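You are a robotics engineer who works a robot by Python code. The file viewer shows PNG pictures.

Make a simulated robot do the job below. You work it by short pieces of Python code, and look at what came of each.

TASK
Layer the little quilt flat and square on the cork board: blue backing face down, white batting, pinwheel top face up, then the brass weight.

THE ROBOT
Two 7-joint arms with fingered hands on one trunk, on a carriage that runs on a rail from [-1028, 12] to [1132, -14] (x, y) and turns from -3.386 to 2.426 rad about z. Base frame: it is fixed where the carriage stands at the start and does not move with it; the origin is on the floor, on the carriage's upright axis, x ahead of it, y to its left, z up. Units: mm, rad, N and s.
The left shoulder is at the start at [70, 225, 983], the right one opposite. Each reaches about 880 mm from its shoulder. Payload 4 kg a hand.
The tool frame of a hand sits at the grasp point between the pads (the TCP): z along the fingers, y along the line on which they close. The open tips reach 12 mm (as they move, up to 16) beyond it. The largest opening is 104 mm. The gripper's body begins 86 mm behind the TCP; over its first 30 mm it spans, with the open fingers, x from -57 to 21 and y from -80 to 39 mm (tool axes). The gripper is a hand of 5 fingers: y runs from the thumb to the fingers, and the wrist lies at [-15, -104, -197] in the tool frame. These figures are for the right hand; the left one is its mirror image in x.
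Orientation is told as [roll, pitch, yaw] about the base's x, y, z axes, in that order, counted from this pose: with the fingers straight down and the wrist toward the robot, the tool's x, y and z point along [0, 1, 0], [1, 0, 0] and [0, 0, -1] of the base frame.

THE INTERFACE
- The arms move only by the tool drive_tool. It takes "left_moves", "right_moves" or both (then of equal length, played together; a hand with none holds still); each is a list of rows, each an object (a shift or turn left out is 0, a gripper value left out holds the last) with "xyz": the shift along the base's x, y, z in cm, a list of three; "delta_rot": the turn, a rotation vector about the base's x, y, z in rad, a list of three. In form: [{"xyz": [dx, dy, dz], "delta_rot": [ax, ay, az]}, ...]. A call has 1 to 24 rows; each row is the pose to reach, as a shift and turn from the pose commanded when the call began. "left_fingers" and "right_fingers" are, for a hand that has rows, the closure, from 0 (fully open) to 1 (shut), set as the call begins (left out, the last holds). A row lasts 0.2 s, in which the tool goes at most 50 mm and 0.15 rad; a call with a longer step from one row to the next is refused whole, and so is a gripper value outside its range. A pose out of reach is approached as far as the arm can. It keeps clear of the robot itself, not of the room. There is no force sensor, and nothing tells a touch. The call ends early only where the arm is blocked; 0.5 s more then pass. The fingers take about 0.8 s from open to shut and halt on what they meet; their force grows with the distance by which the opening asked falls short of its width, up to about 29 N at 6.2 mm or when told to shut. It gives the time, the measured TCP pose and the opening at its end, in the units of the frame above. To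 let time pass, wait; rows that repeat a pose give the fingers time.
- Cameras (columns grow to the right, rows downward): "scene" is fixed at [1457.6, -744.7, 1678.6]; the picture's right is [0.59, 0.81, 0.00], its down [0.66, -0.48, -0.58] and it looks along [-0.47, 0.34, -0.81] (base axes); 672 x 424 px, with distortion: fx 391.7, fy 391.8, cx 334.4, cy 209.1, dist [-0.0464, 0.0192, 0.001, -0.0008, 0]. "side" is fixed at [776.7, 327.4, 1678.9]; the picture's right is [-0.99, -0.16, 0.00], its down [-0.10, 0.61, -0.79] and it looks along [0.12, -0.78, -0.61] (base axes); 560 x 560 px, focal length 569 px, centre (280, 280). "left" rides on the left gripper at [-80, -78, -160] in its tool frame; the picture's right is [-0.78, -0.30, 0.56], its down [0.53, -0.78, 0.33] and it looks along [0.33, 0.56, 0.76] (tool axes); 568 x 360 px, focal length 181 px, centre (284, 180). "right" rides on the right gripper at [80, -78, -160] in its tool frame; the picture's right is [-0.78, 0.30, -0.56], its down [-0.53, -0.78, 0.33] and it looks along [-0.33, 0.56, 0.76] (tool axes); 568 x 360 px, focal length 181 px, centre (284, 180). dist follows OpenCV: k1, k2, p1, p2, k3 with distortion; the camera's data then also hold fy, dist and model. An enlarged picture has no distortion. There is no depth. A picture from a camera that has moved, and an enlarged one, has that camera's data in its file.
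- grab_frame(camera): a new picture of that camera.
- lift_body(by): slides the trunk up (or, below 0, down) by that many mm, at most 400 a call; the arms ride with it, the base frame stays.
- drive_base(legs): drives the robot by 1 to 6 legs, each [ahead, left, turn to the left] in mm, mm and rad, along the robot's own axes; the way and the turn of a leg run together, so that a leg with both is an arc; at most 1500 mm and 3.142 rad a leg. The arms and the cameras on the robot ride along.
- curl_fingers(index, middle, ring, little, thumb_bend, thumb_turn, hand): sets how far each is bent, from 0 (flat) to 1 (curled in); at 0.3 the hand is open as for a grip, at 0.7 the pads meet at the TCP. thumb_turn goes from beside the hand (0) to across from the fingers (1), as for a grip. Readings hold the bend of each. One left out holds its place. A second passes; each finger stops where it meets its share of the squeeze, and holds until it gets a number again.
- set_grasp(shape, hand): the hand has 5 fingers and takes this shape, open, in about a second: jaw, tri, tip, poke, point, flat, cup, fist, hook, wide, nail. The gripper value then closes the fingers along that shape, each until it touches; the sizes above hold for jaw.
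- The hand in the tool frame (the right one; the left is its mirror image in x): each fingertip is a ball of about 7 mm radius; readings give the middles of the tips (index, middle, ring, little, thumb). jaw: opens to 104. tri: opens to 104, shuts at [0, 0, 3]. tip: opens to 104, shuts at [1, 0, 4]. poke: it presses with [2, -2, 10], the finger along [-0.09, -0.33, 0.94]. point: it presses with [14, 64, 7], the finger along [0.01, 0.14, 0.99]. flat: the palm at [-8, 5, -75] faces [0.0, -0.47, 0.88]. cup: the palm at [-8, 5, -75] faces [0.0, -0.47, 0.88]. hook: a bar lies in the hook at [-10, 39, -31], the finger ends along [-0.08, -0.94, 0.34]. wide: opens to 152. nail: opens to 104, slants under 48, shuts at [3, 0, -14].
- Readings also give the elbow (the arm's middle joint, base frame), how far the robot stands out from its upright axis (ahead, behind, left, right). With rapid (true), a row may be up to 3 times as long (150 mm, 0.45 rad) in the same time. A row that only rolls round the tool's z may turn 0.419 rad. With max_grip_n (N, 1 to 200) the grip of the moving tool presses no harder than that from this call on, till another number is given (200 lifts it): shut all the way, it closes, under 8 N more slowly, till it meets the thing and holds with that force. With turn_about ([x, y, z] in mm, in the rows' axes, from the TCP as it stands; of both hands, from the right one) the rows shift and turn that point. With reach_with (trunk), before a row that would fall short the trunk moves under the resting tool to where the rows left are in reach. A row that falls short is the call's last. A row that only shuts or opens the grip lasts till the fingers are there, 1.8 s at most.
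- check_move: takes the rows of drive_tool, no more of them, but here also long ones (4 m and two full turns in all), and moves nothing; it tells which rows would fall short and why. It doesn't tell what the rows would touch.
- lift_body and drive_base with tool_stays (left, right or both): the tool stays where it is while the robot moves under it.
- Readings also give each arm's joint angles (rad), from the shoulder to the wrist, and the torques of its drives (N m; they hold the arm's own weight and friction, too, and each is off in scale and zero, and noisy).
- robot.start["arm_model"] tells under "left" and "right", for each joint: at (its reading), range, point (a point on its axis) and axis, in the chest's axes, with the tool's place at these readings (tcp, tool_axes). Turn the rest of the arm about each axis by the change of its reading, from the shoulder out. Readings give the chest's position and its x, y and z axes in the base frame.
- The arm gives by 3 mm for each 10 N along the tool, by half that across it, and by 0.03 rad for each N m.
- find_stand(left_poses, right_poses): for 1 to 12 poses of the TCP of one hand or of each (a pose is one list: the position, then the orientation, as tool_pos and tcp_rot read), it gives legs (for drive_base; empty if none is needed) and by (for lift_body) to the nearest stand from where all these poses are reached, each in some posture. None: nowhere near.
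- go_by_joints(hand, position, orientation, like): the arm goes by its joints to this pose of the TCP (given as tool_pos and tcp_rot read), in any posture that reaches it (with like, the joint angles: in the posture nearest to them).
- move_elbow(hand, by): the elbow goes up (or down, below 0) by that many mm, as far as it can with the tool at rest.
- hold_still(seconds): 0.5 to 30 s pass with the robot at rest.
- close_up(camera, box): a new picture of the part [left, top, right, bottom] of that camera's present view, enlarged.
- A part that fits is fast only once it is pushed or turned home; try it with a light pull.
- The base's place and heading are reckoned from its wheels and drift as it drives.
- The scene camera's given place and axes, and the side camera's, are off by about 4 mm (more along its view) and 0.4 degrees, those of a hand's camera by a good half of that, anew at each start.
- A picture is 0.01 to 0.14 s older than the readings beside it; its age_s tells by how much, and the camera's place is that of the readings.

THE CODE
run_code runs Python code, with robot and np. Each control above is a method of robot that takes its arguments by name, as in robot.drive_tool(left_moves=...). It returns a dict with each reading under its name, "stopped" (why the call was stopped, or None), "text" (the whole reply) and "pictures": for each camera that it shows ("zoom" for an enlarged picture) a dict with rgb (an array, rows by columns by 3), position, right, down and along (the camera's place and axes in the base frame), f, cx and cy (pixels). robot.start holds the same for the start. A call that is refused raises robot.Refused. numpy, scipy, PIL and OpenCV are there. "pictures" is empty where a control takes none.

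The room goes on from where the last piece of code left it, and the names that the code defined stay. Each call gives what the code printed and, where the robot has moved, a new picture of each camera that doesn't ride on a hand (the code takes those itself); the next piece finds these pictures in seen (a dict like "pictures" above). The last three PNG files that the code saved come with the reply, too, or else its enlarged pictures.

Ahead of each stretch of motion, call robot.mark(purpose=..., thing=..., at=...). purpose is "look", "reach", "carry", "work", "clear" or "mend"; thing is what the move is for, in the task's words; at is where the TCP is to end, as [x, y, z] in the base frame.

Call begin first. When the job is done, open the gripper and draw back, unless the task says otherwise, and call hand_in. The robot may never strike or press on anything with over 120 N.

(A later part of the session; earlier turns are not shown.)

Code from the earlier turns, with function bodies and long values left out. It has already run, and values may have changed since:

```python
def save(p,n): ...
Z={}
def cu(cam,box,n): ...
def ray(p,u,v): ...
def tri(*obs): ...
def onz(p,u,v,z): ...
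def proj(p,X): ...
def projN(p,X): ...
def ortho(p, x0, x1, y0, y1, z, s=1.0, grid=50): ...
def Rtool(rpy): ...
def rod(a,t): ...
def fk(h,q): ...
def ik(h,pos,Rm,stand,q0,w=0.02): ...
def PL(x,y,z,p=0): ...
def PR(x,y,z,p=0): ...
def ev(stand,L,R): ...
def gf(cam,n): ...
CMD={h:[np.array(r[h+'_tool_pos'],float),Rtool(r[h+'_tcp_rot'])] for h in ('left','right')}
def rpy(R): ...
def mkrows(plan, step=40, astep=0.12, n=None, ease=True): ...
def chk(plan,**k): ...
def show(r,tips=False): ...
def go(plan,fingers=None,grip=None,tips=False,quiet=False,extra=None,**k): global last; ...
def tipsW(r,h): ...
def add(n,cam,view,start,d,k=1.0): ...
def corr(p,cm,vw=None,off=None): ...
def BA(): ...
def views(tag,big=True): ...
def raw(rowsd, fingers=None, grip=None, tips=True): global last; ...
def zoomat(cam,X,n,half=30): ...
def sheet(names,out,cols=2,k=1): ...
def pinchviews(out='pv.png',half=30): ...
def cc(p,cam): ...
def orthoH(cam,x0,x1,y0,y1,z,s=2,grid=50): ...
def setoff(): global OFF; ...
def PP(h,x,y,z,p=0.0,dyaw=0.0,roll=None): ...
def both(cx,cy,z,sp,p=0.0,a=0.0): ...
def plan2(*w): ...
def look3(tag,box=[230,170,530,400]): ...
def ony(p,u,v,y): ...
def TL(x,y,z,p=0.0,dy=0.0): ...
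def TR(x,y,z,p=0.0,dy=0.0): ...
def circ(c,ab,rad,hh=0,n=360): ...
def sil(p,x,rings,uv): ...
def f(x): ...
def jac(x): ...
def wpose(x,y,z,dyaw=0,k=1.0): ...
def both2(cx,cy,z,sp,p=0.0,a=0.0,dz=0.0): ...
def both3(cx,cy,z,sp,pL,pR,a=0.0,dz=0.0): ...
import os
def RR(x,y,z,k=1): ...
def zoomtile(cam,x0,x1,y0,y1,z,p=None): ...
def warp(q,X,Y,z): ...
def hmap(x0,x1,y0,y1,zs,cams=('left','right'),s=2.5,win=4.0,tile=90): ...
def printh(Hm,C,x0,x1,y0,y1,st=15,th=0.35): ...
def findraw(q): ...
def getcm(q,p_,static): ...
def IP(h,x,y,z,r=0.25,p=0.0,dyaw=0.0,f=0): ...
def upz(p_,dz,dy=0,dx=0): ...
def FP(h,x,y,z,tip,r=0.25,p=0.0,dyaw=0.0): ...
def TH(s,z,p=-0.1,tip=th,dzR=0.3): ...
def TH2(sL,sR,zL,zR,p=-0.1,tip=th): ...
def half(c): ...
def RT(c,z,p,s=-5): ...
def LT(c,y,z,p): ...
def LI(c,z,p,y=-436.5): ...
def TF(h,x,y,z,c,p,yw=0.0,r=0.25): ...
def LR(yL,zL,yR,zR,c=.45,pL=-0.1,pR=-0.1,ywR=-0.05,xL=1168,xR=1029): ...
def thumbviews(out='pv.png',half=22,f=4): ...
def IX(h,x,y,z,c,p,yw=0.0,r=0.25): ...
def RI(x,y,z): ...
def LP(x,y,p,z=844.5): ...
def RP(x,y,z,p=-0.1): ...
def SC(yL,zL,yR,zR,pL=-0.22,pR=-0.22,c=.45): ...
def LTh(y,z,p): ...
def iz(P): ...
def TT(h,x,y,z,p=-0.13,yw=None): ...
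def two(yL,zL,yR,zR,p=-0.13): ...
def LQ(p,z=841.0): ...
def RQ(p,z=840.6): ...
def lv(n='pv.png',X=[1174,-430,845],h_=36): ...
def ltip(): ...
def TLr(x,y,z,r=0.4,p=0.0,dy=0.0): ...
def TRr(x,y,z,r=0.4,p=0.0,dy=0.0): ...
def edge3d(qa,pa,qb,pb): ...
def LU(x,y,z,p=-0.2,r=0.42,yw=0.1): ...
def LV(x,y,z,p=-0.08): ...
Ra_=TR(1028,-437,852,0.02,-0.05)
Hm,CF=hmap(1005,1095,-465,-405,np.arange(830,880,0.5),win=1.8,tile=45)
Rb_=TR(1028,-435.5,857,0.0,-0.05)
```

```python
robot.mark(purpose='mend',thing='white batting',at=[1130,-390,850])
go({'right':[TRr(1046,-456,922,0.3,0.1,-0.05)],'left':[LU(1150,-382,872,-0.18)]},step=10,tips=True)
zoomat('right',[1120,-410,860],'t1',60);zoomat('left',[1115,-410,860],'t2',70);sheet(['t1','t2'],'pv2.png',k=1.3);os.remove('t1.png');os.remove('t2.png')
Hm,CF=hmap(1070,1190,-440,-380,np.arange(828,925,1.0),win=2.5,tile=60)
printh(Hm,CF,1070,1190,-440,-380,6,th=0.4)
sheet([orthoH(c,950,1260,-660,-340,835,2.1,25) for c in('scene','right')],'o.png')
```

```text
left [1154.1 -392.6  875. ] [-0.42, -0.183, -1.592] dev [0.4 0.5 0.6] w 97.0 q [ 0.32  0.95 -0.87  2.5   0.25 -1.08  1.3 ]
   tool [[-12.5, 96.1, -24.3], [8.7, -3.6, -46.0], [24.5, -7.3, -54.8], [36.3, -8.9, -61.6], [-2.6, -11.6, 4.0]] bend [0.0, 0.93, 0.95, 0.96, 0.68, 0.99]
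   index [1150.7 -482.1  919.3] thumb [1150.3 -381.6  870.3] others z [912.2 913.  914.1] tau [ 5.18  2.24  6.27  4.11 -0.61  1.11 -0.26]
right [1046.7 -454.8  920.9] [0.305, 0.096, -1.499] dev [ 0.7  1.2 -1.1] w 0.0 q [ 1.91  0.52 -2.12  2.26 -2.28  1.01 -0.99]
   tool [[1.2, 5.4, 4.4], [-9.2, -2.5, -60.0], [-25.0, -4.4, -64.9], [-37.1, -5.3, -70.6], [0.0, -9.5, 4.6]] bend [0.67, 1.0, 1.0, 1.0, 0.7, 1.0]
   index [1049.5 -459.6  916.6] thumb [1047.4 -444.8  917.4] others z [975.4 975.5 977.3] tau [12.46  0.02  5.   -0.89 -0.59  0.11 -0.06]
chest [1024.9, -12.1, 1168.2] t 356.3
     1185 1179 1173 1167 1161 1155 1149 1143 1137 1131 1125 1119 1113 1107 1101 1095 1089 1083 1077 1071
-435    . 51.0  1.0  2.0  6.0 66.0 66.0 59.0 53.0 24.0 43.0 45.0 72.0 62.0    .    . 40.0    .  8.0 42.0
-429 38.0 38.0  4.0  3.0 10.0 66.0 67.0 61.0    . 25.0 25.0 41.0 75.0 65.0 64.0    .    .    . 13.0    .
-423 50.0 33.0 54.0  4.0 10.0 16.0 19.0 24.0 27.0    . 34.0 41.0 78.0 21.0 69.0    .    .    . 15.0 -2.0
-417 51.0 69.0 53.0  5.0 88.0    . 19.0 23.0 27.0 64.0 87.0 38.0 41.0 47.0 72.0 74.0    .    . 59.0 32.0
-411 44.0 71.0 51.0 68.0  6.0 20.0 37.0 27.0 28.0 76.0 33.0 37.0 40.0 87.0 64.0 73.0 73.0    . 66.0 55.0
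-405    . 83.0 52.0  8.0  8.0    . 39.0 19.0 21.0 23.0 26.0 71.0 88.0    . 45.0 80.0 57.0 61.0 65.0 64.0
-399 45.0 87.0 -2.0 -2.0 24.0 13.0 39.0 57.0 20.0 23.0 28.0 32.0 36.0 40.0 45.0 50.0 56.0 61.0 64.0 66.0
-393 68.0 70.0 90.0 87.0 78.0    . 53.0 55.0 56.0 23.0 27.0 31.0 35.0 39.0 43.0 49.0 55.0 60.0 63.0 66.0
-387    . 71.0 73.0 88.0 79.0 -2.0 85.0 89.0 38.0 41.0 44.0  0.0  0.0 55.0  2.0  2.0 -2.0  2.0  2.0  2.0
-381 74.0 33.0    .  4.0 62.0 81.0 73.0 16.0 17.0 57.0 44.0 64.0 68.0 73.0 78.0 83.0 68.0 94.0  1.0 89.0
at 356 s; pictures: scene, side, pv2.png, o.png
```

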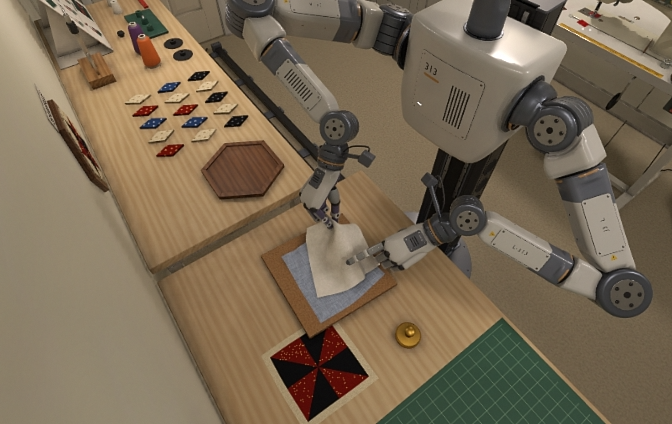

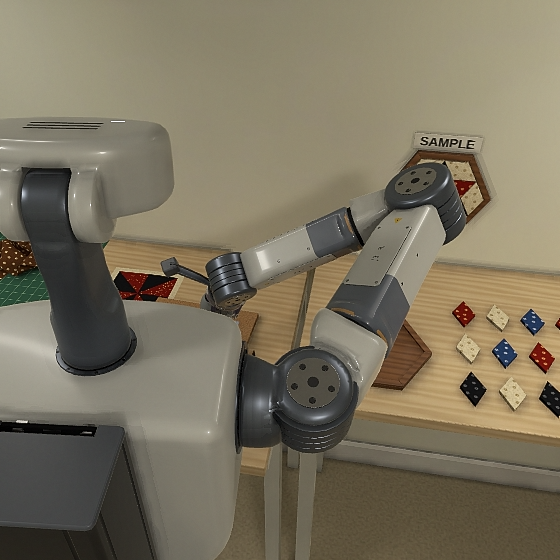

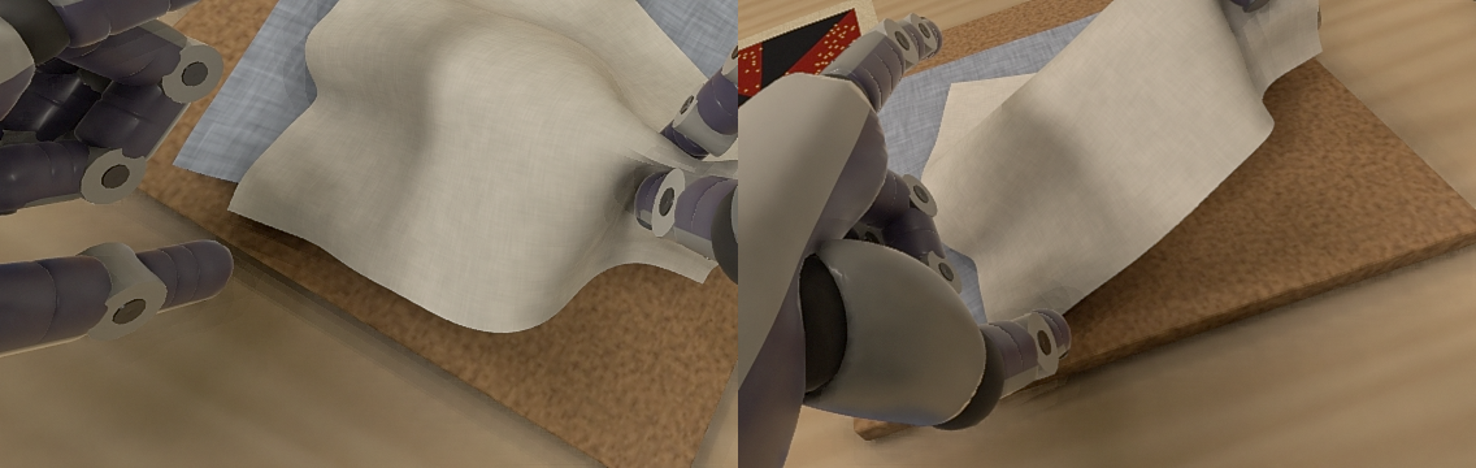

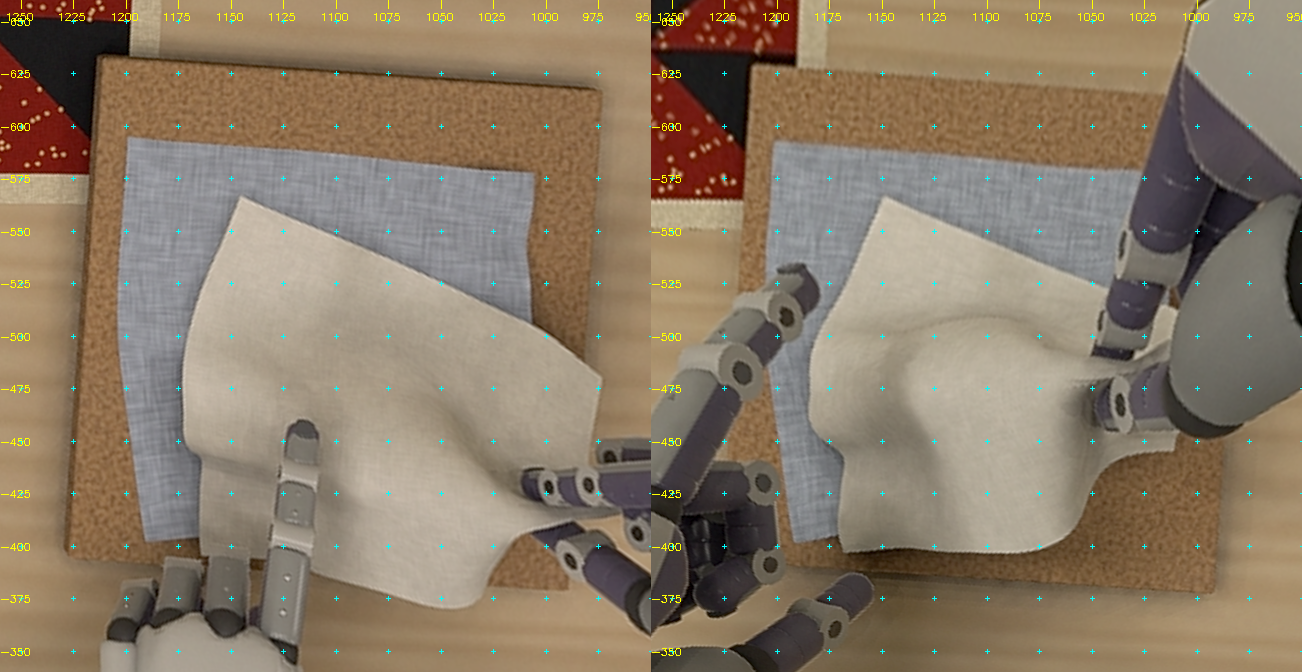

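```python
tl=np.array([-2.8,-11.3,2.5])
raw({'left':[LU(1135,-383,856),LU(1125,-385,845),LU(1123,-391,843),LU(1123,-399,843),LU(1123,-405,844),LU(1124,-407.5,851),LU(1126,-409.5,859,-0.23),LU(1128,-412,867,-0.27),LU(1130,-415,875,-0.33),LU(1131,-418,881,-0.38)]})
zoomat('left',[1128,-420,880],'t1',26);zoomat('right',[1131,-420,882],'t2',26);zoomat('left',[1125,-440,880],'t3',55);zoomat('right',[1130,-440,880],'t4',55)
sheet(['t1','t2','t3','t4'],'pv2.png',k=1.3)
for n in('t1','t2','t3','t4'): os.remove(n+'.png')
```

```text
left [1135.  -429.9  887. ] [-0.417, -0.381, -1.596] dev [ 0.3 -1.5  1. ] w 96.4 q [ 0.31  0.85 -0.9   2.44  0.   -1.    1.3 ]
   tool [[-12.5, 96.1, -24.3], [8.7, -3.6, -46.0], [24.5, -7.3, -54.8], [36.3, -8.9, -61.6], [-2.5, -12.9, 3.0]] bend [0.0, 0.93, 0.95, 0.96, 0.67, 0.99]
   index [1131.4 -508.9  948.1] thumb [1131.8 -418.5  880.6] others z [921.4 921.6 922.3] tau [ 4.69  1.45  6.26  4.43 -0.86  1.2  -0.28]
right [1046.6 -454.8  920.9] [0.305, 0.096, -1.501] dev [ 0.6  1.2 -1.1] w 0.0 q [ 1.91  0.52 -2.12  2.26 -2.27  1.01 -0.99]
   tool [[1.2, 5.4, 4.4], [-9.2, -2.5, -60.0], [-25.0, -4.4, -64.9], [-37.1, -5.3, -70.6], [0.0, -9.5, 4.6]] bend [0.67, 1.0, 1.0, 1.0, 0.7, 1.0]
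   index [1049.4 -459.6  916.6] thumb [1047.3 -444.9  917.4] others z [975.4 975.5 977.3] tau [12.35 -0.61  5.32 -0.75 -0.66  0.21  0.02]
chest [1024.8, -12.0, 1167.6] t 358.7
at 359 s; pictures: scene, side, pv2.png
```

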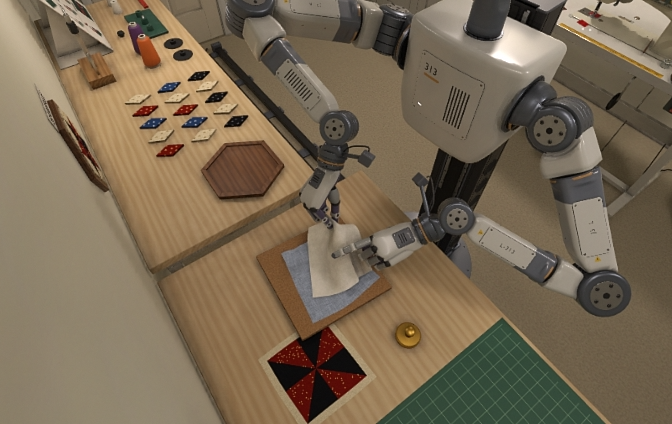

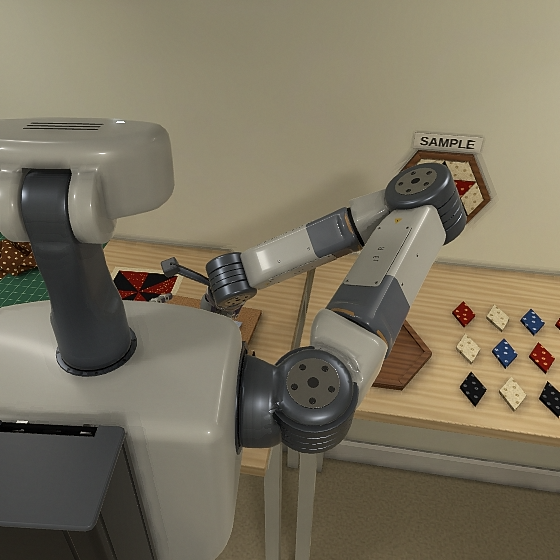

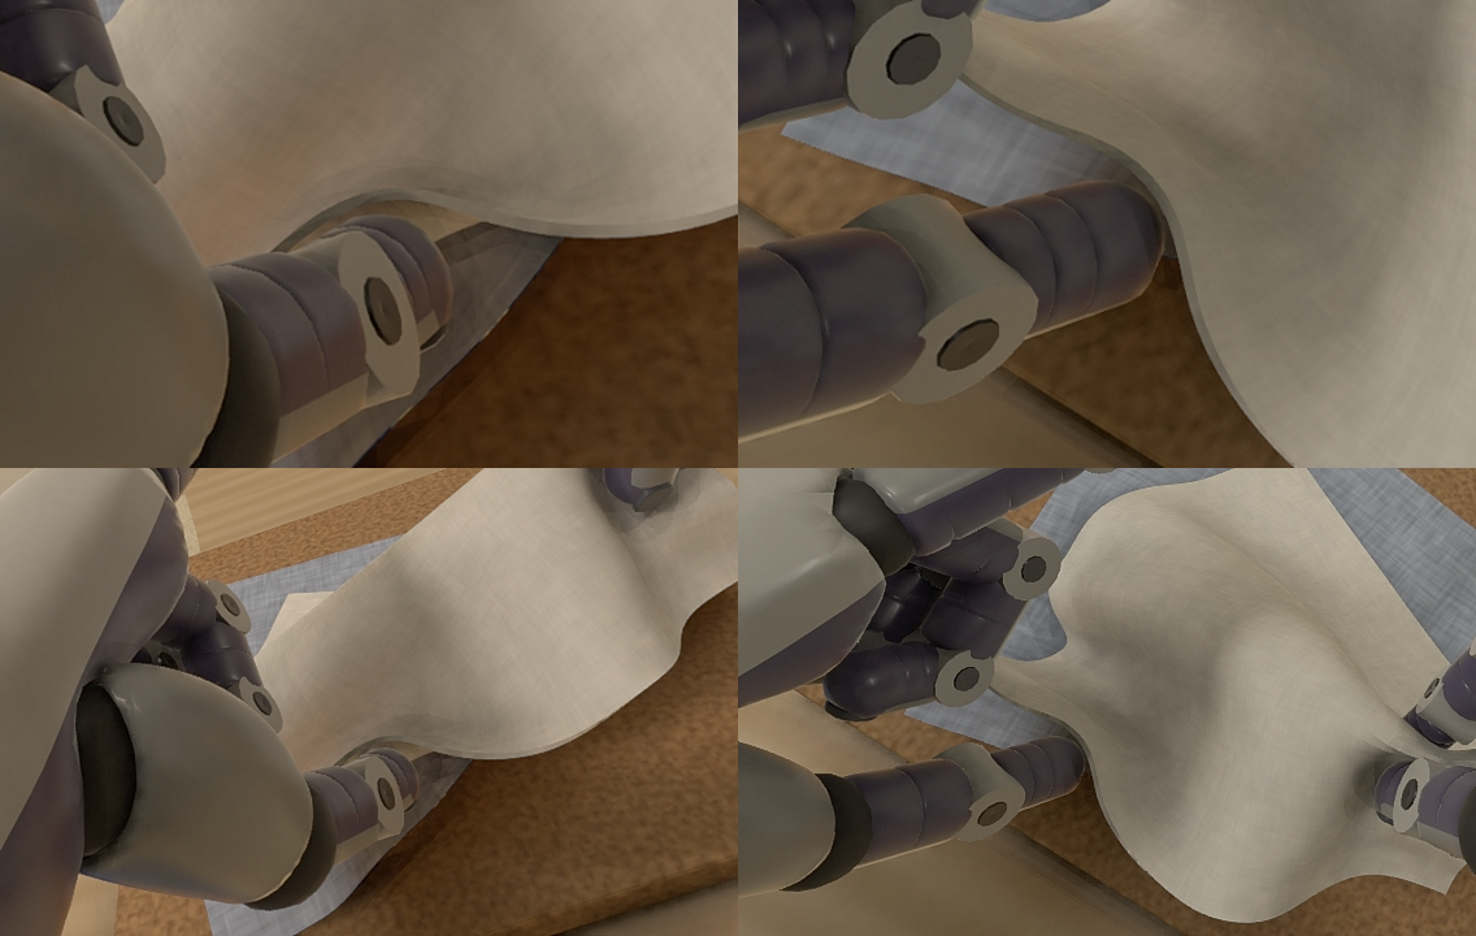

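```python
last=robot.curl_fingers(hand='left',index=0.73,thumb_bend=0.69);ltip()
last=robot.hold_still(seconds=2.0);ltip()
zoomat('left',[1128,-425,882],'t1',26);zoomat('right',[1131,-425,884],'t2',26);zoomat('left',[1125,-440,880],'t3',55);zoomat('right',[1130,-440,880],'t4',55)
sheet(['t1','t2','t3','t4'],'pv2.png',k=1.3)
for n in('t1','t2','t3','t4'): os.remove(n+'.png')
sheet([orthoH('scene',930,1400,-780,-340,832,2.1,25)],'o.png',cols=1)
```

```text
index [1124.1 -496.3  928.3] thumb [1131.2 -423.2  882.7] [-14.0, 77.2, -9.1] [-3.0, -7.8, 2.5] [0.18, 0.93, 0.95, 0.96, 0.4, 1.0]
index [1124.  -470.3  903.8] thumb [1130.7 -422.9  882.7] [-9.4, 43.9, 3.1] [-3.5, -8.0, 2.6] [0.42, 0.93, 0.95, 0.96, 0.69, 1.0]
at 363 s; pictures: scene, side, pv2.png, o.png
```

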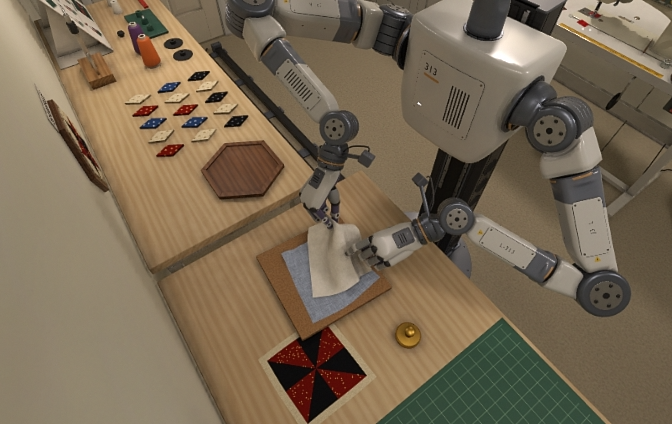

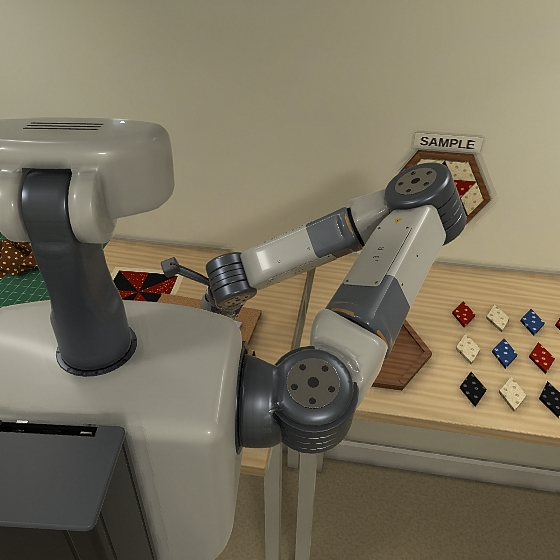

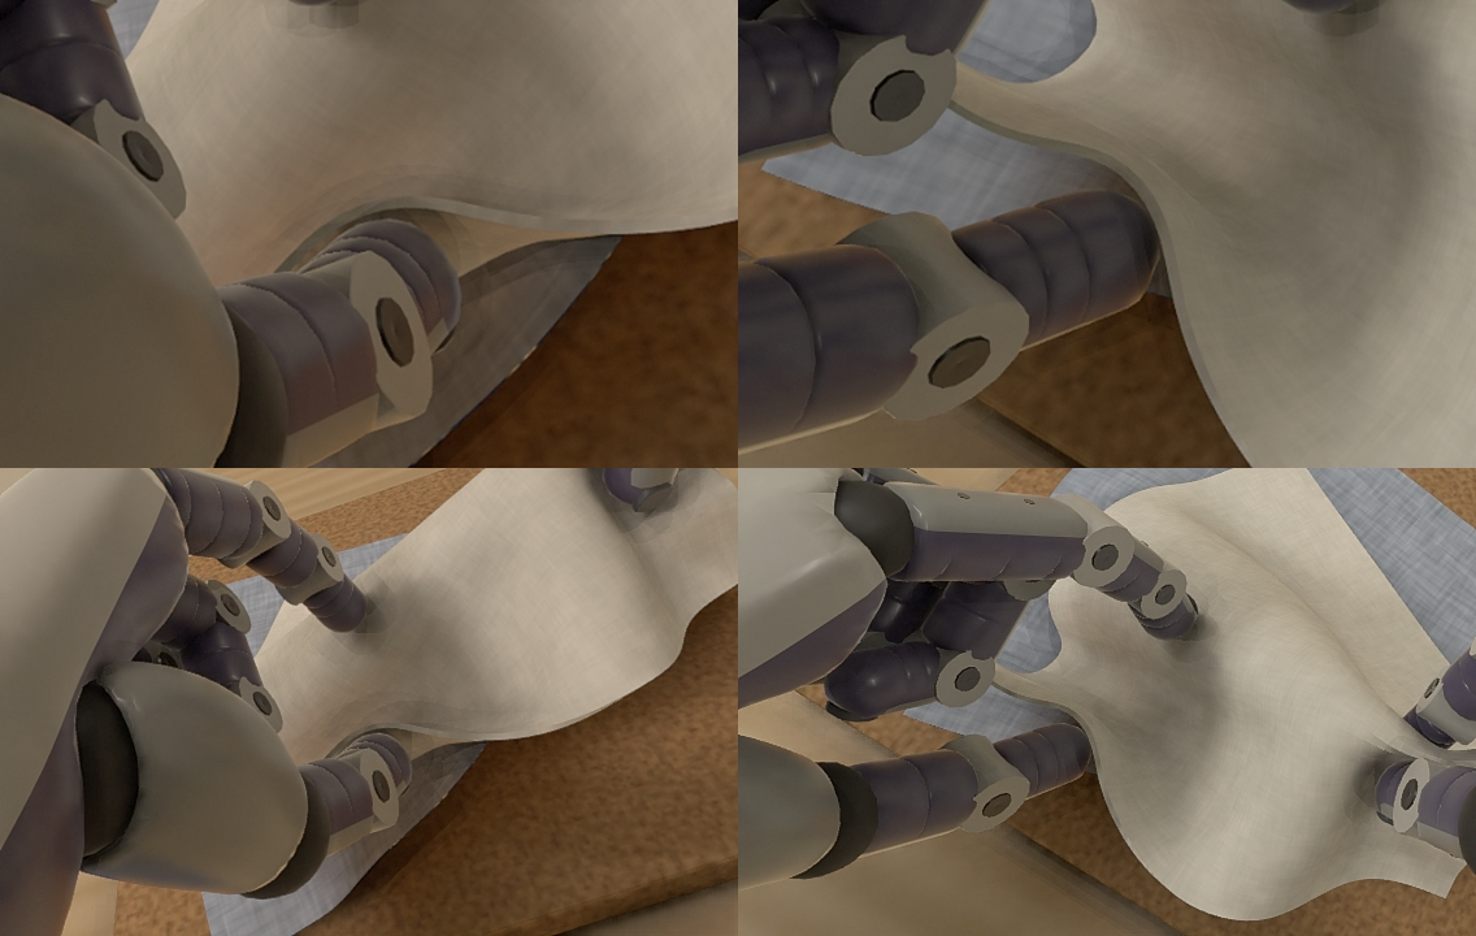

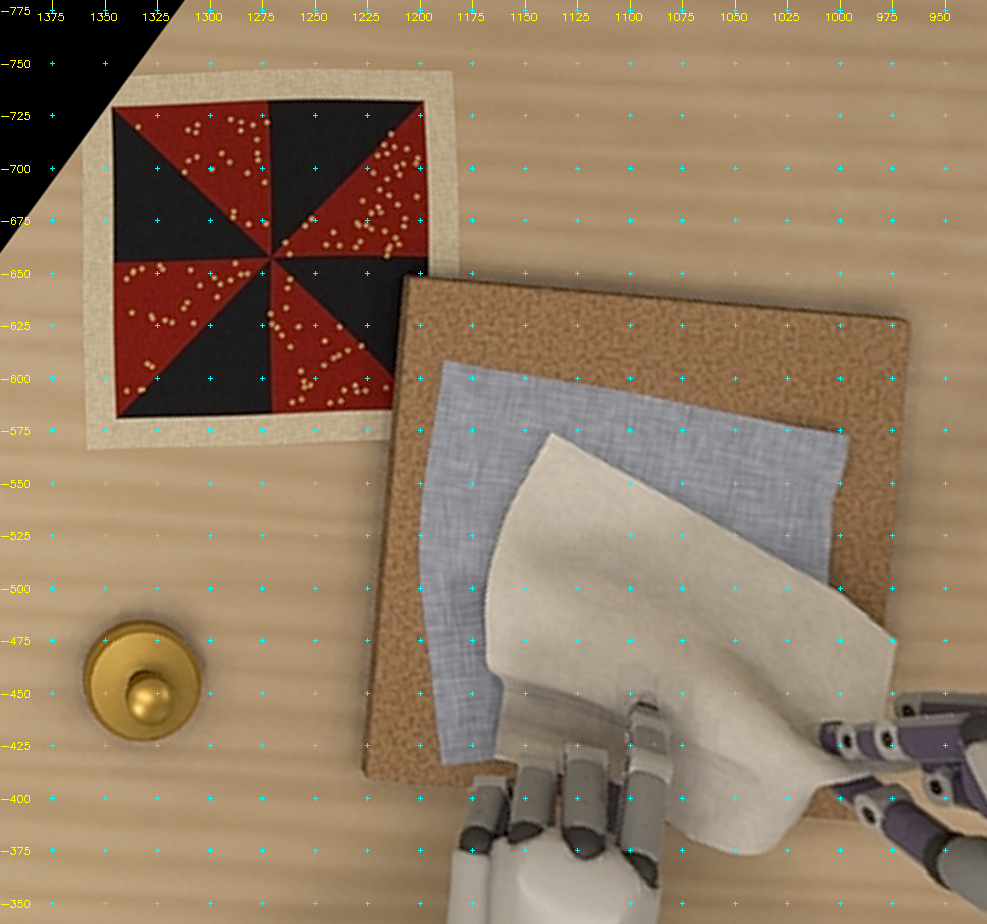

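```python
ltip()
a=gf('scene','s');b=gf('side','sd');c=gf('left','l');e=gf('right','r')
sheet(['l','r','s','sd'],'all.png',k=1.3)
X=np.array([1131,-428,885.])
for cam in('left','right','scene','side'): zoomat(cam,X,'z'+cam,40 if cam in('left','right') else 35); os.remove('z'+cam+'.png')
sheet(['zleft','zright','zscene','zside'],'zz.png',k=1.2)
```

```text
index [1124.  -470.3  903.8] thumb [1130.7 -422.9  882.7] [-9.4, 43.9, 3.1] [-3.5, -8.0, 2.6] [0.42, 0.93, 0.95, 0.96, 0.69, 1.0]
at 363 s; pictures: r.png, all.png, zz.png
```

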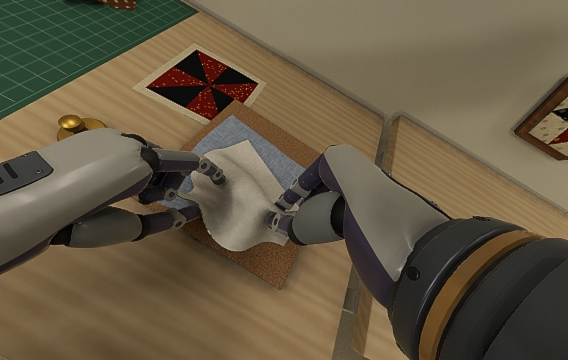

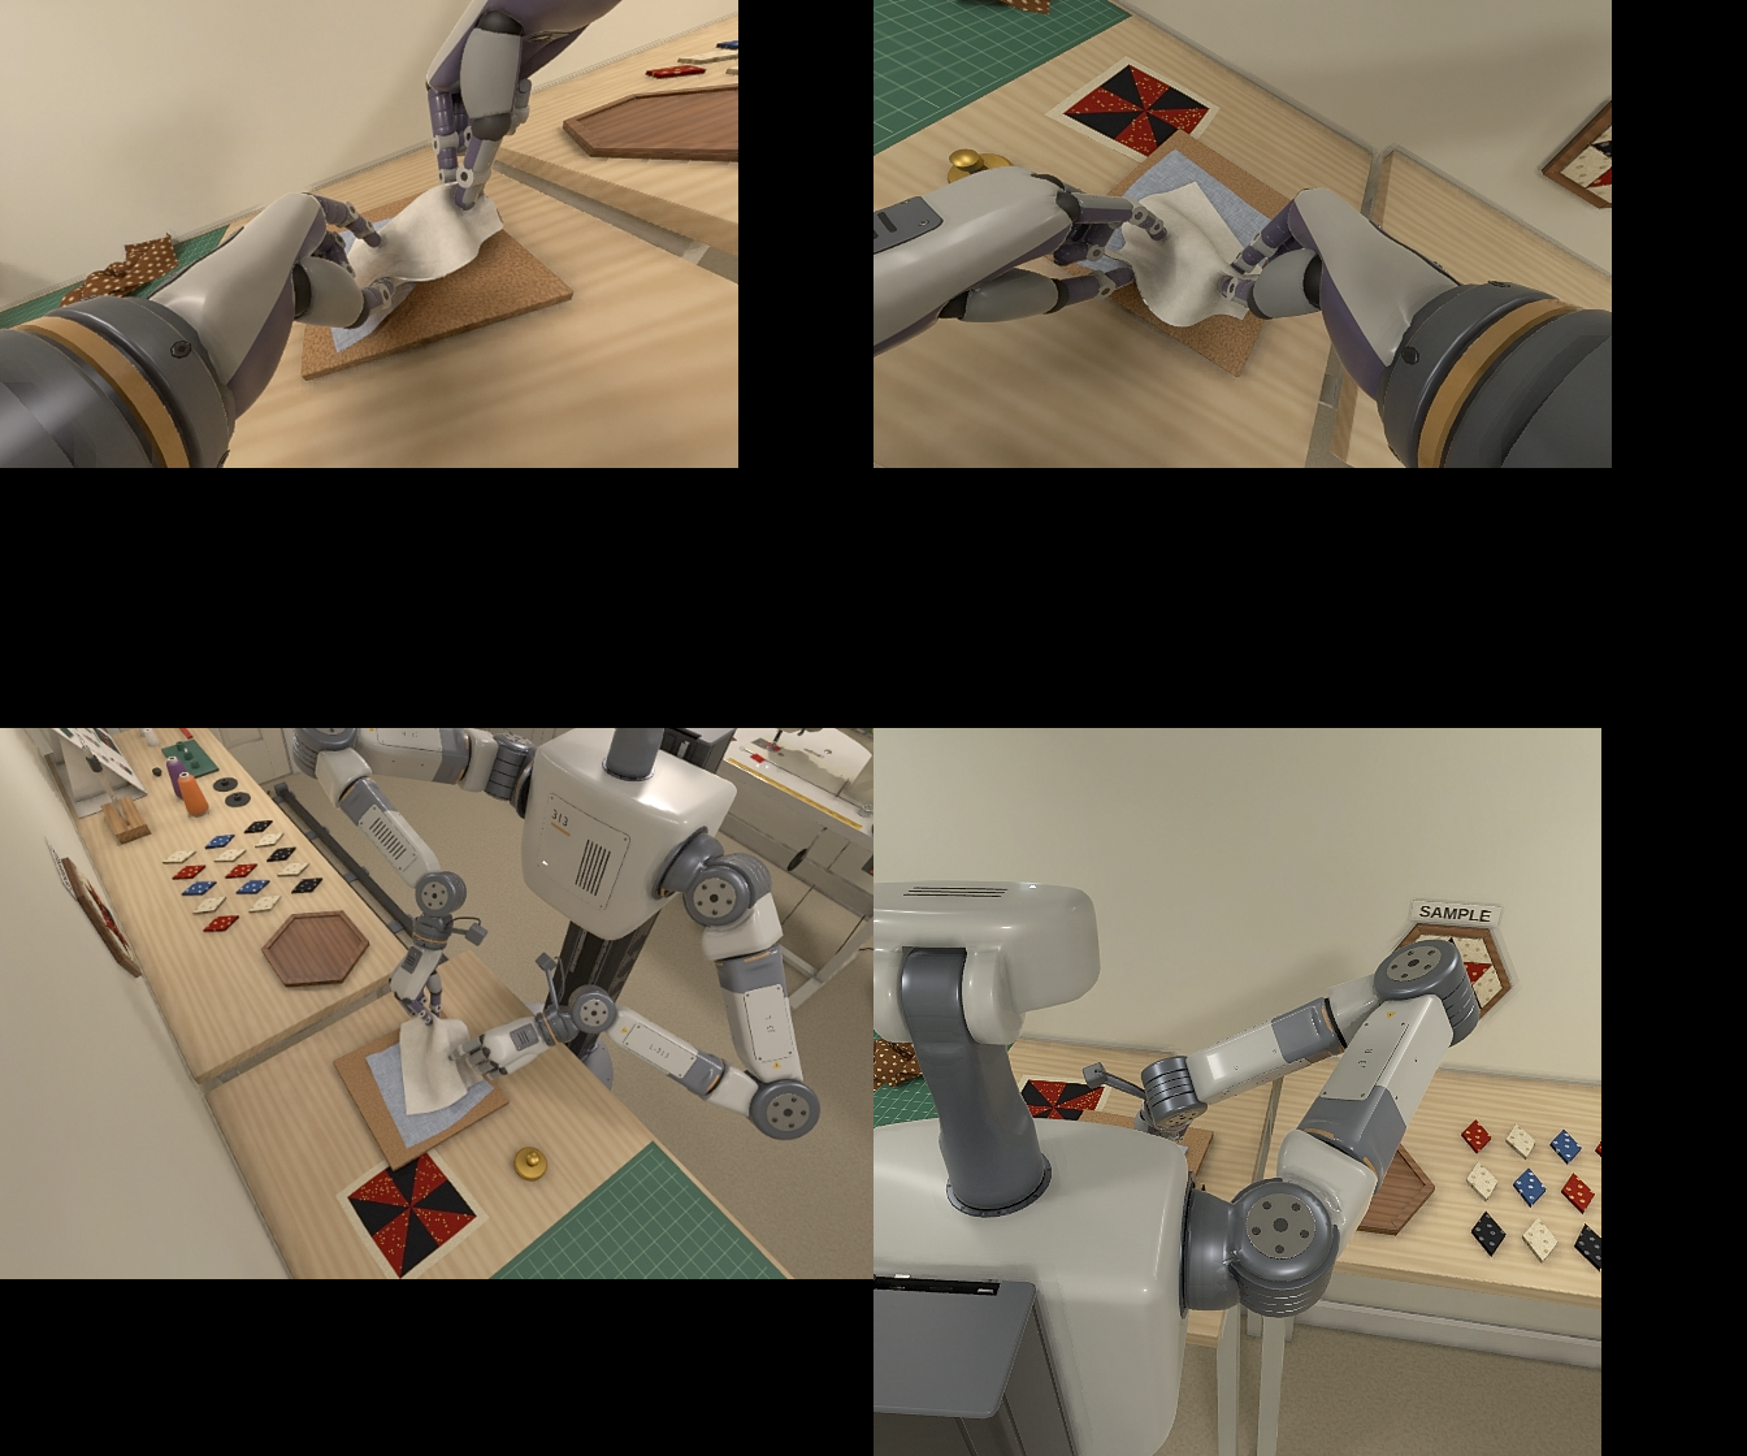

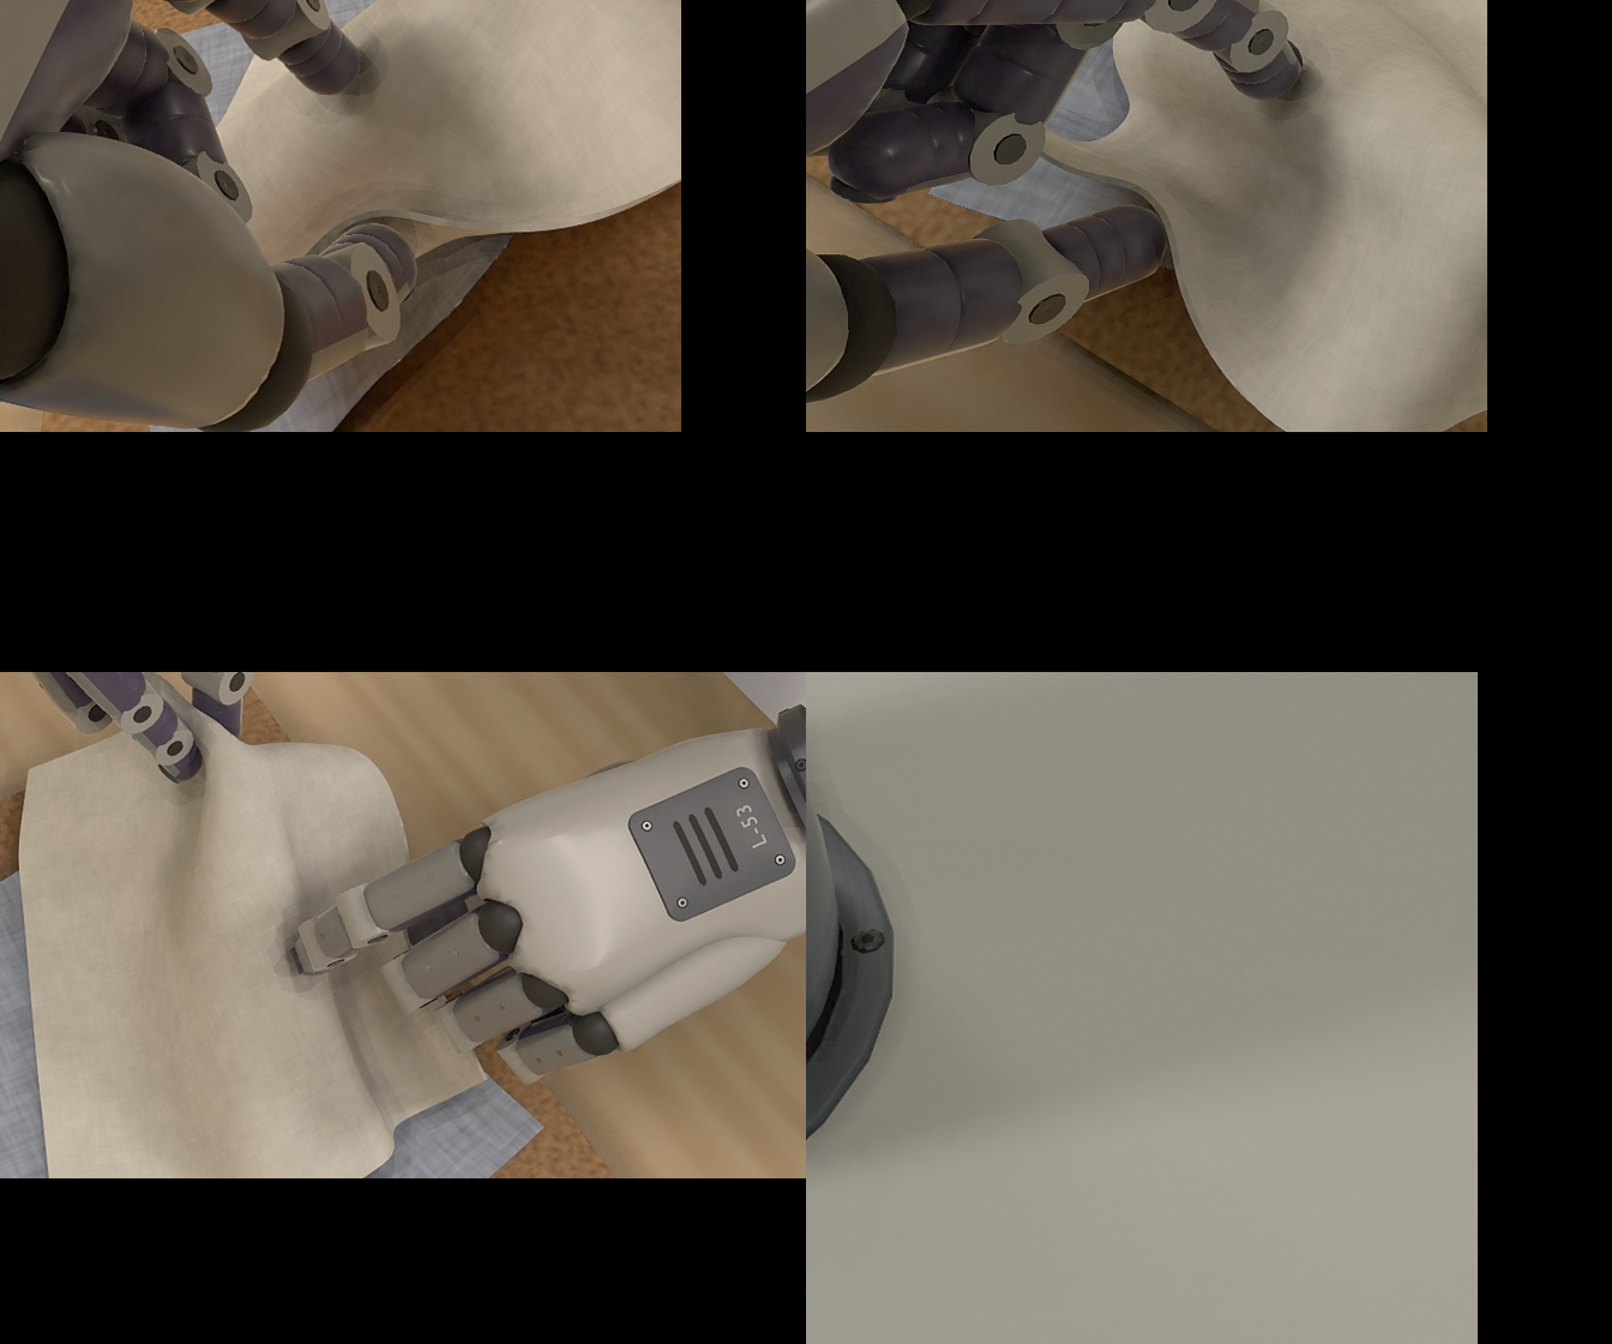

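```python
X=np.array([1130.7,-422.9,882.7])
for cam in('left','right'): 
    z=zoomat(cam,X,'z'+cam,24); os.remove('z'+cam+'.png'); print(cam,proj(z,X),z['position'],z['along'],z['rgb'].shape)
sheet(['zleft','zright'],'zz.png',k=1.6)
```

```text
left [287.22 181.53] [1128.7 -289.9 1023.1] [-0.02 -0.82 -0.57] (360, 568, 3)
right [287.52 182.91] [1070.9 -392.9 1102.8] [-0.06 -0.48 -0.88] (360, 568, 3)
at 363 s; pictures: zz.png
```

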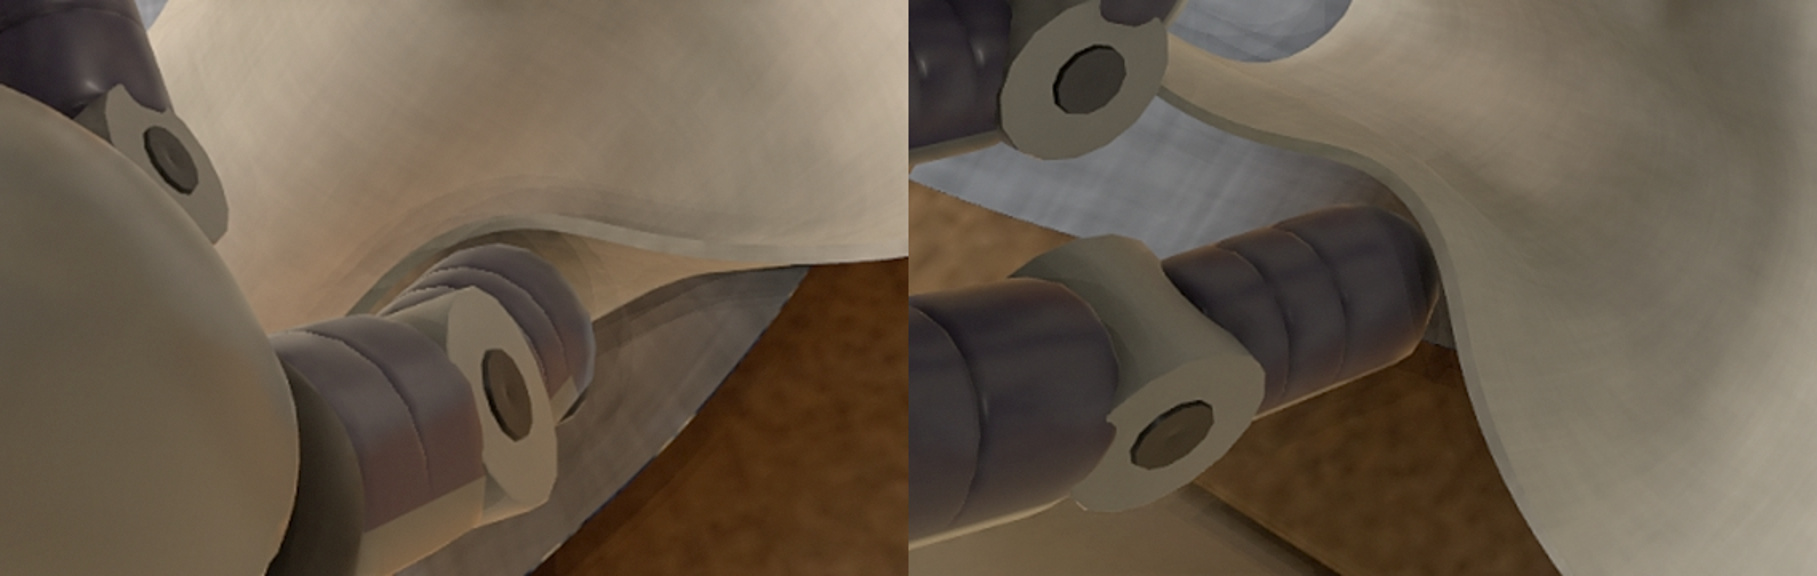

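```python
qa=cc(Z['zleft'],'left');qb=cc(Z['zright'],'right')
k=1.6
pa=[(u/k,v/k) for u,v in[(365,297),(400,262),(440,238),(490,222),(540,220),(600,228),(660,242),(720,250),(800,254),(900,252)]]
pb=[((u-909)/k,v/k) for u,v in[(1165,95),(1230,125),(1300,147),(1360,163),(1410,195),(1440,245),(1455,300),(1470,380),(1495,450),(1530,520),(1560,570)]]
for r_ in edge3d(qa,pa,qb,pb): print(r_)
print(tri((qa,520/k,320/k),(qb,(1362-909)/k,285/k)))
Hm,CF=hmap(1080,1170,-490,-400,np.arange(835,925,1.0))
printh(Hm,CF,1080,1170,-490,-400,6,0.5)
```

```text
(array([1141.2, -429.5,  883.5]), [0.0, 0.0])
(array([1137.1, -429.9,  885.5]), [0.0, 0.0])
(array([1133. , -429.5,  886.9]), [0.0, 0.0])
(array([1128.4, -428. ,  887.9]), [0.0, 0.0])
(array([1124.4, -425.4,  888.6]), [0.0, 0.0])
(array([1120. , -421.3,  889.2]), [0.0, 0.0])
(array([1116. , -417.1,  889.5]), [0.0, 0.0])
(array([1111.9, -413.6,  889.7]), [0.0, 0.0])
(array([1106.4, -409.9,  890. ]), [0.0, 0.0])
(array([1099.6, -405.9,  890.5]), [0.1, 0.1])
(array([1129.7, -420.4,  883.7]), [0.6, 0.6])
     1165 1159 1153 1147 1141 1135 1129 1123 1117 1111 1105 1099 1093 1087 1081
-485    .    .    .    .    .    .    .    .    .    .    .    . 54.0 54.0 52.0
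-479    .    .    .    .    .    .    .    .    .    .    .    .    .    . 52.0
-473    .    .    .    .    .    .    .    .    .    .    .    .    .    .    .
-467    .    .    .    .    .    .    .    . 56.0    .    .    .    .    .    .
-461    .    .    .    .    .    .    .    . 67.0    .    .    .    .    .    .
-455    .    .    .    .    .    .    .    .    .    .    .    .    .    .    .
-449    .    .    .    .    .    .    .    .    .    . 55.0 55.0    .    .    .
-443    .    .    .    .    .    .    .    .    .    . 54.0 55.0    . 81.0    .
-437 61.0    . 82.0 82.0    .    .    .    .    .    .    . 51.0    . 81.0    .
-431    .    .    . 81.0    .    . 57.0 58.0    .    .    .    .    .    .    .
-425    .    .    .    .    .    .    .    .    .    .    .    .    .    .    .
-419    . 83.0 84.0    .    .    .    .    .    . 58.0 58.0    .    .    . 70.0
-413    .    .    .    .    .    .    .    .    . 58.0 59.0 60.0 61.0 62.0 71.0
-407    . 49.0    .    .    .    .    .    .    . 59.0 60.0 60.0 61.0 63.0 65.0
-401    . 50.0    .    .    .    .    .    .    .    . 60.0 61.0 61.0 63.0 65.0
at 363 s; pictures: 1241_zoom.png, 1242_zoom.png
```

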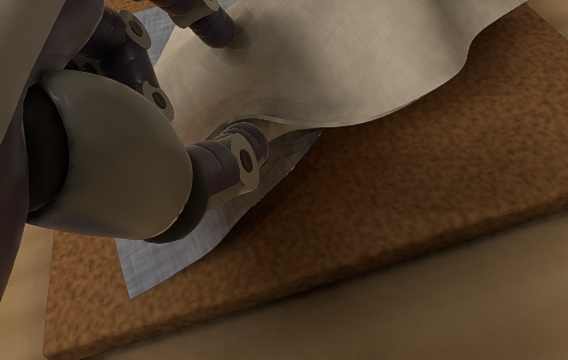

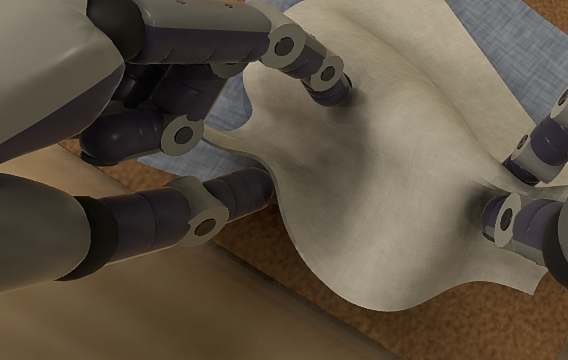

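```python
robot.mark(purpose='reach',thing='white batting',at=[1135,-430,887])
last=robot.curl_fingers(hand='left',index=0.6);ltip();print(last['clock'])
X=np.array([1130.7,-426,884.7])
for cam in('left','right'): 
    z=zoomat(cam,X,'z'+cam,28); os.remove('z'+cam+'.png')
sheet(['zleft','zright'],'zz.png',k=1.6)
```

```text
index [1127.1 -450.   893.2] thumb [1130.2 -422.6  881.2] [-6.1, 21.1, 4.2] [-3.5, -8.9, 4.0] [0.59, 0.93, 0.95, 0.96, 0.7, 1.0]
363.9
at 364 s; pictures: scene, side, zz.png
```

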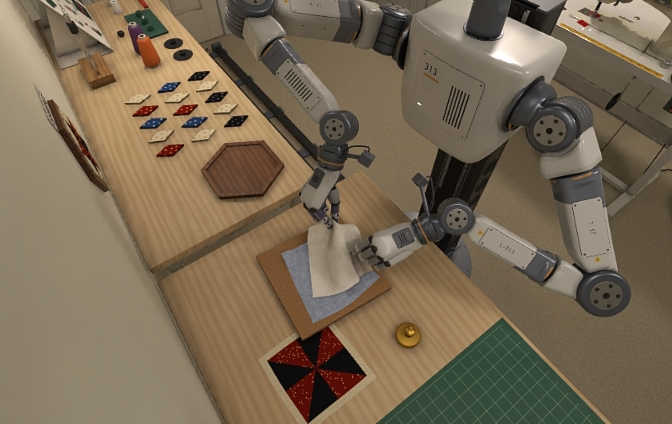

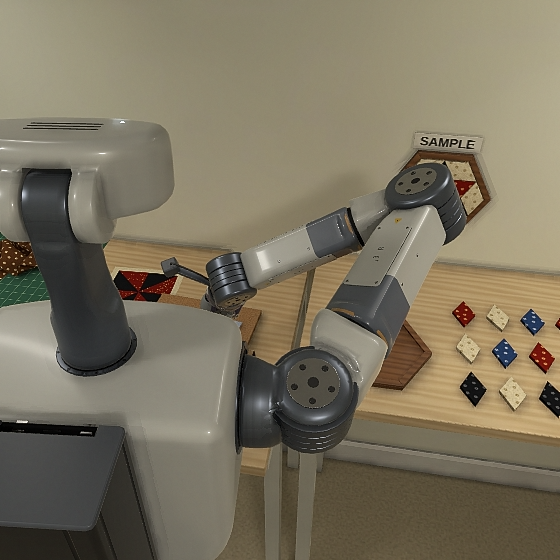

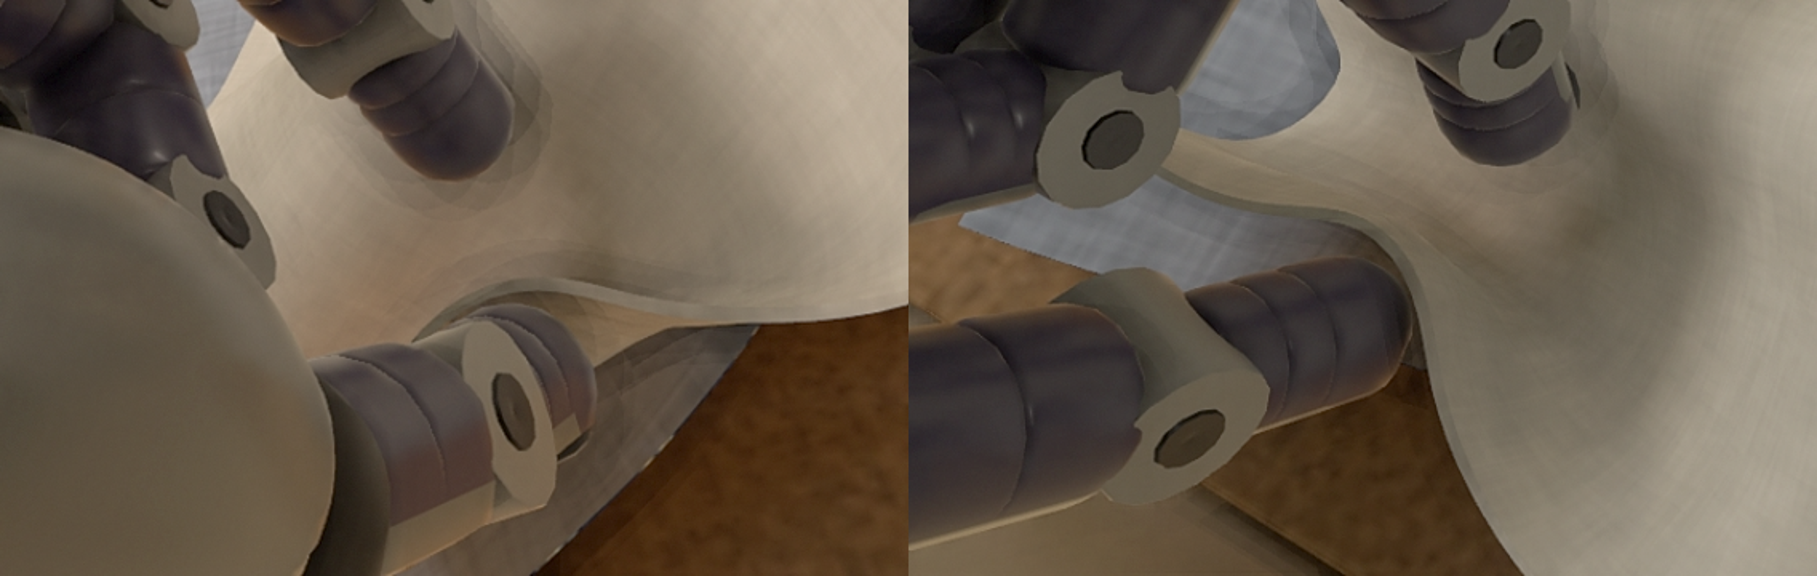

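```python
robot.mark(purpose='mend',thing='white batting',at=LU(1127,-420,859,-0.3)[:3])
last=robot.curl_fingers(hand='left',index=0.1);ltip()
plan={'left':[LU(1127,-420,859,-0.3)],'right':[TRr(1046,-453,928,0.3,0.1,-0.05)]}
chk(plan,step=8)
go(plan,step=8);ltip()
X=np.array([1127,-426,862])
for cam in('left','right'): 
    z=zoomat(cam,X,'z'+cam,32); os.remove('z'+cam+'.png')
sheet(['zleft','zright'],'zz.png',k=1.6)
```

```text
index [1125.1 -472.5  901.7] thumb [1130.8 -421.7  880.9] [-7.2, 45.2, 5.2] [-3.0, -9.8, 3.7] [0.4, 0.93, 0.95, 0.96, 0.69, 1.0]
4 rows: every row is in reach
left fingertips at the last pose, as now bent (base frame): [[1121.0, -478.0, 876.0], [1158.0, -417.0, 900.0], [1176.0, -413.0, 900.0], [1188.0, -412.0, 900.0], [1126.0, -422.0, 858.0]]
right fingertips at the last pose, as now bent (base frame): [[1049.0, -457.0, 922.0], [1020.0, -458.0, 980.0], [1003.0, -457.0, 982.0], [990.0, -456.0, 983.0], [1047.0, -442.0, 924.0]]
left [1130.6 -431.9  863. ] [-0.422, -0.301, -1.591] dev [-0.1 -1.1 -0.1] w 63.8 q [ 0.32  0.82 -0.92  2.39  0.07 -1.    1.28]
right [1045.9 -452.2  926.5] [0.305, 0.096, -1.501] dev [-0.1  0.8 -1.5] w 0.0 q [ 1.92  0.52 -2.11  2.27 -2.26  1.02 -0.98]
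chest [1024.8, -12.2, 1167.6] t 366.6
index [1121.9 -495.1  887.2] thumb [1126.5 -423.1  858. ] [-8.5, 67.7, -0.9] [-3.0, -9.8, 3.7] [0.23, 0.93, 0.95, 0.96, 0.41, 1.0]
at 367 s; pictures: scene, side, zz.png
```

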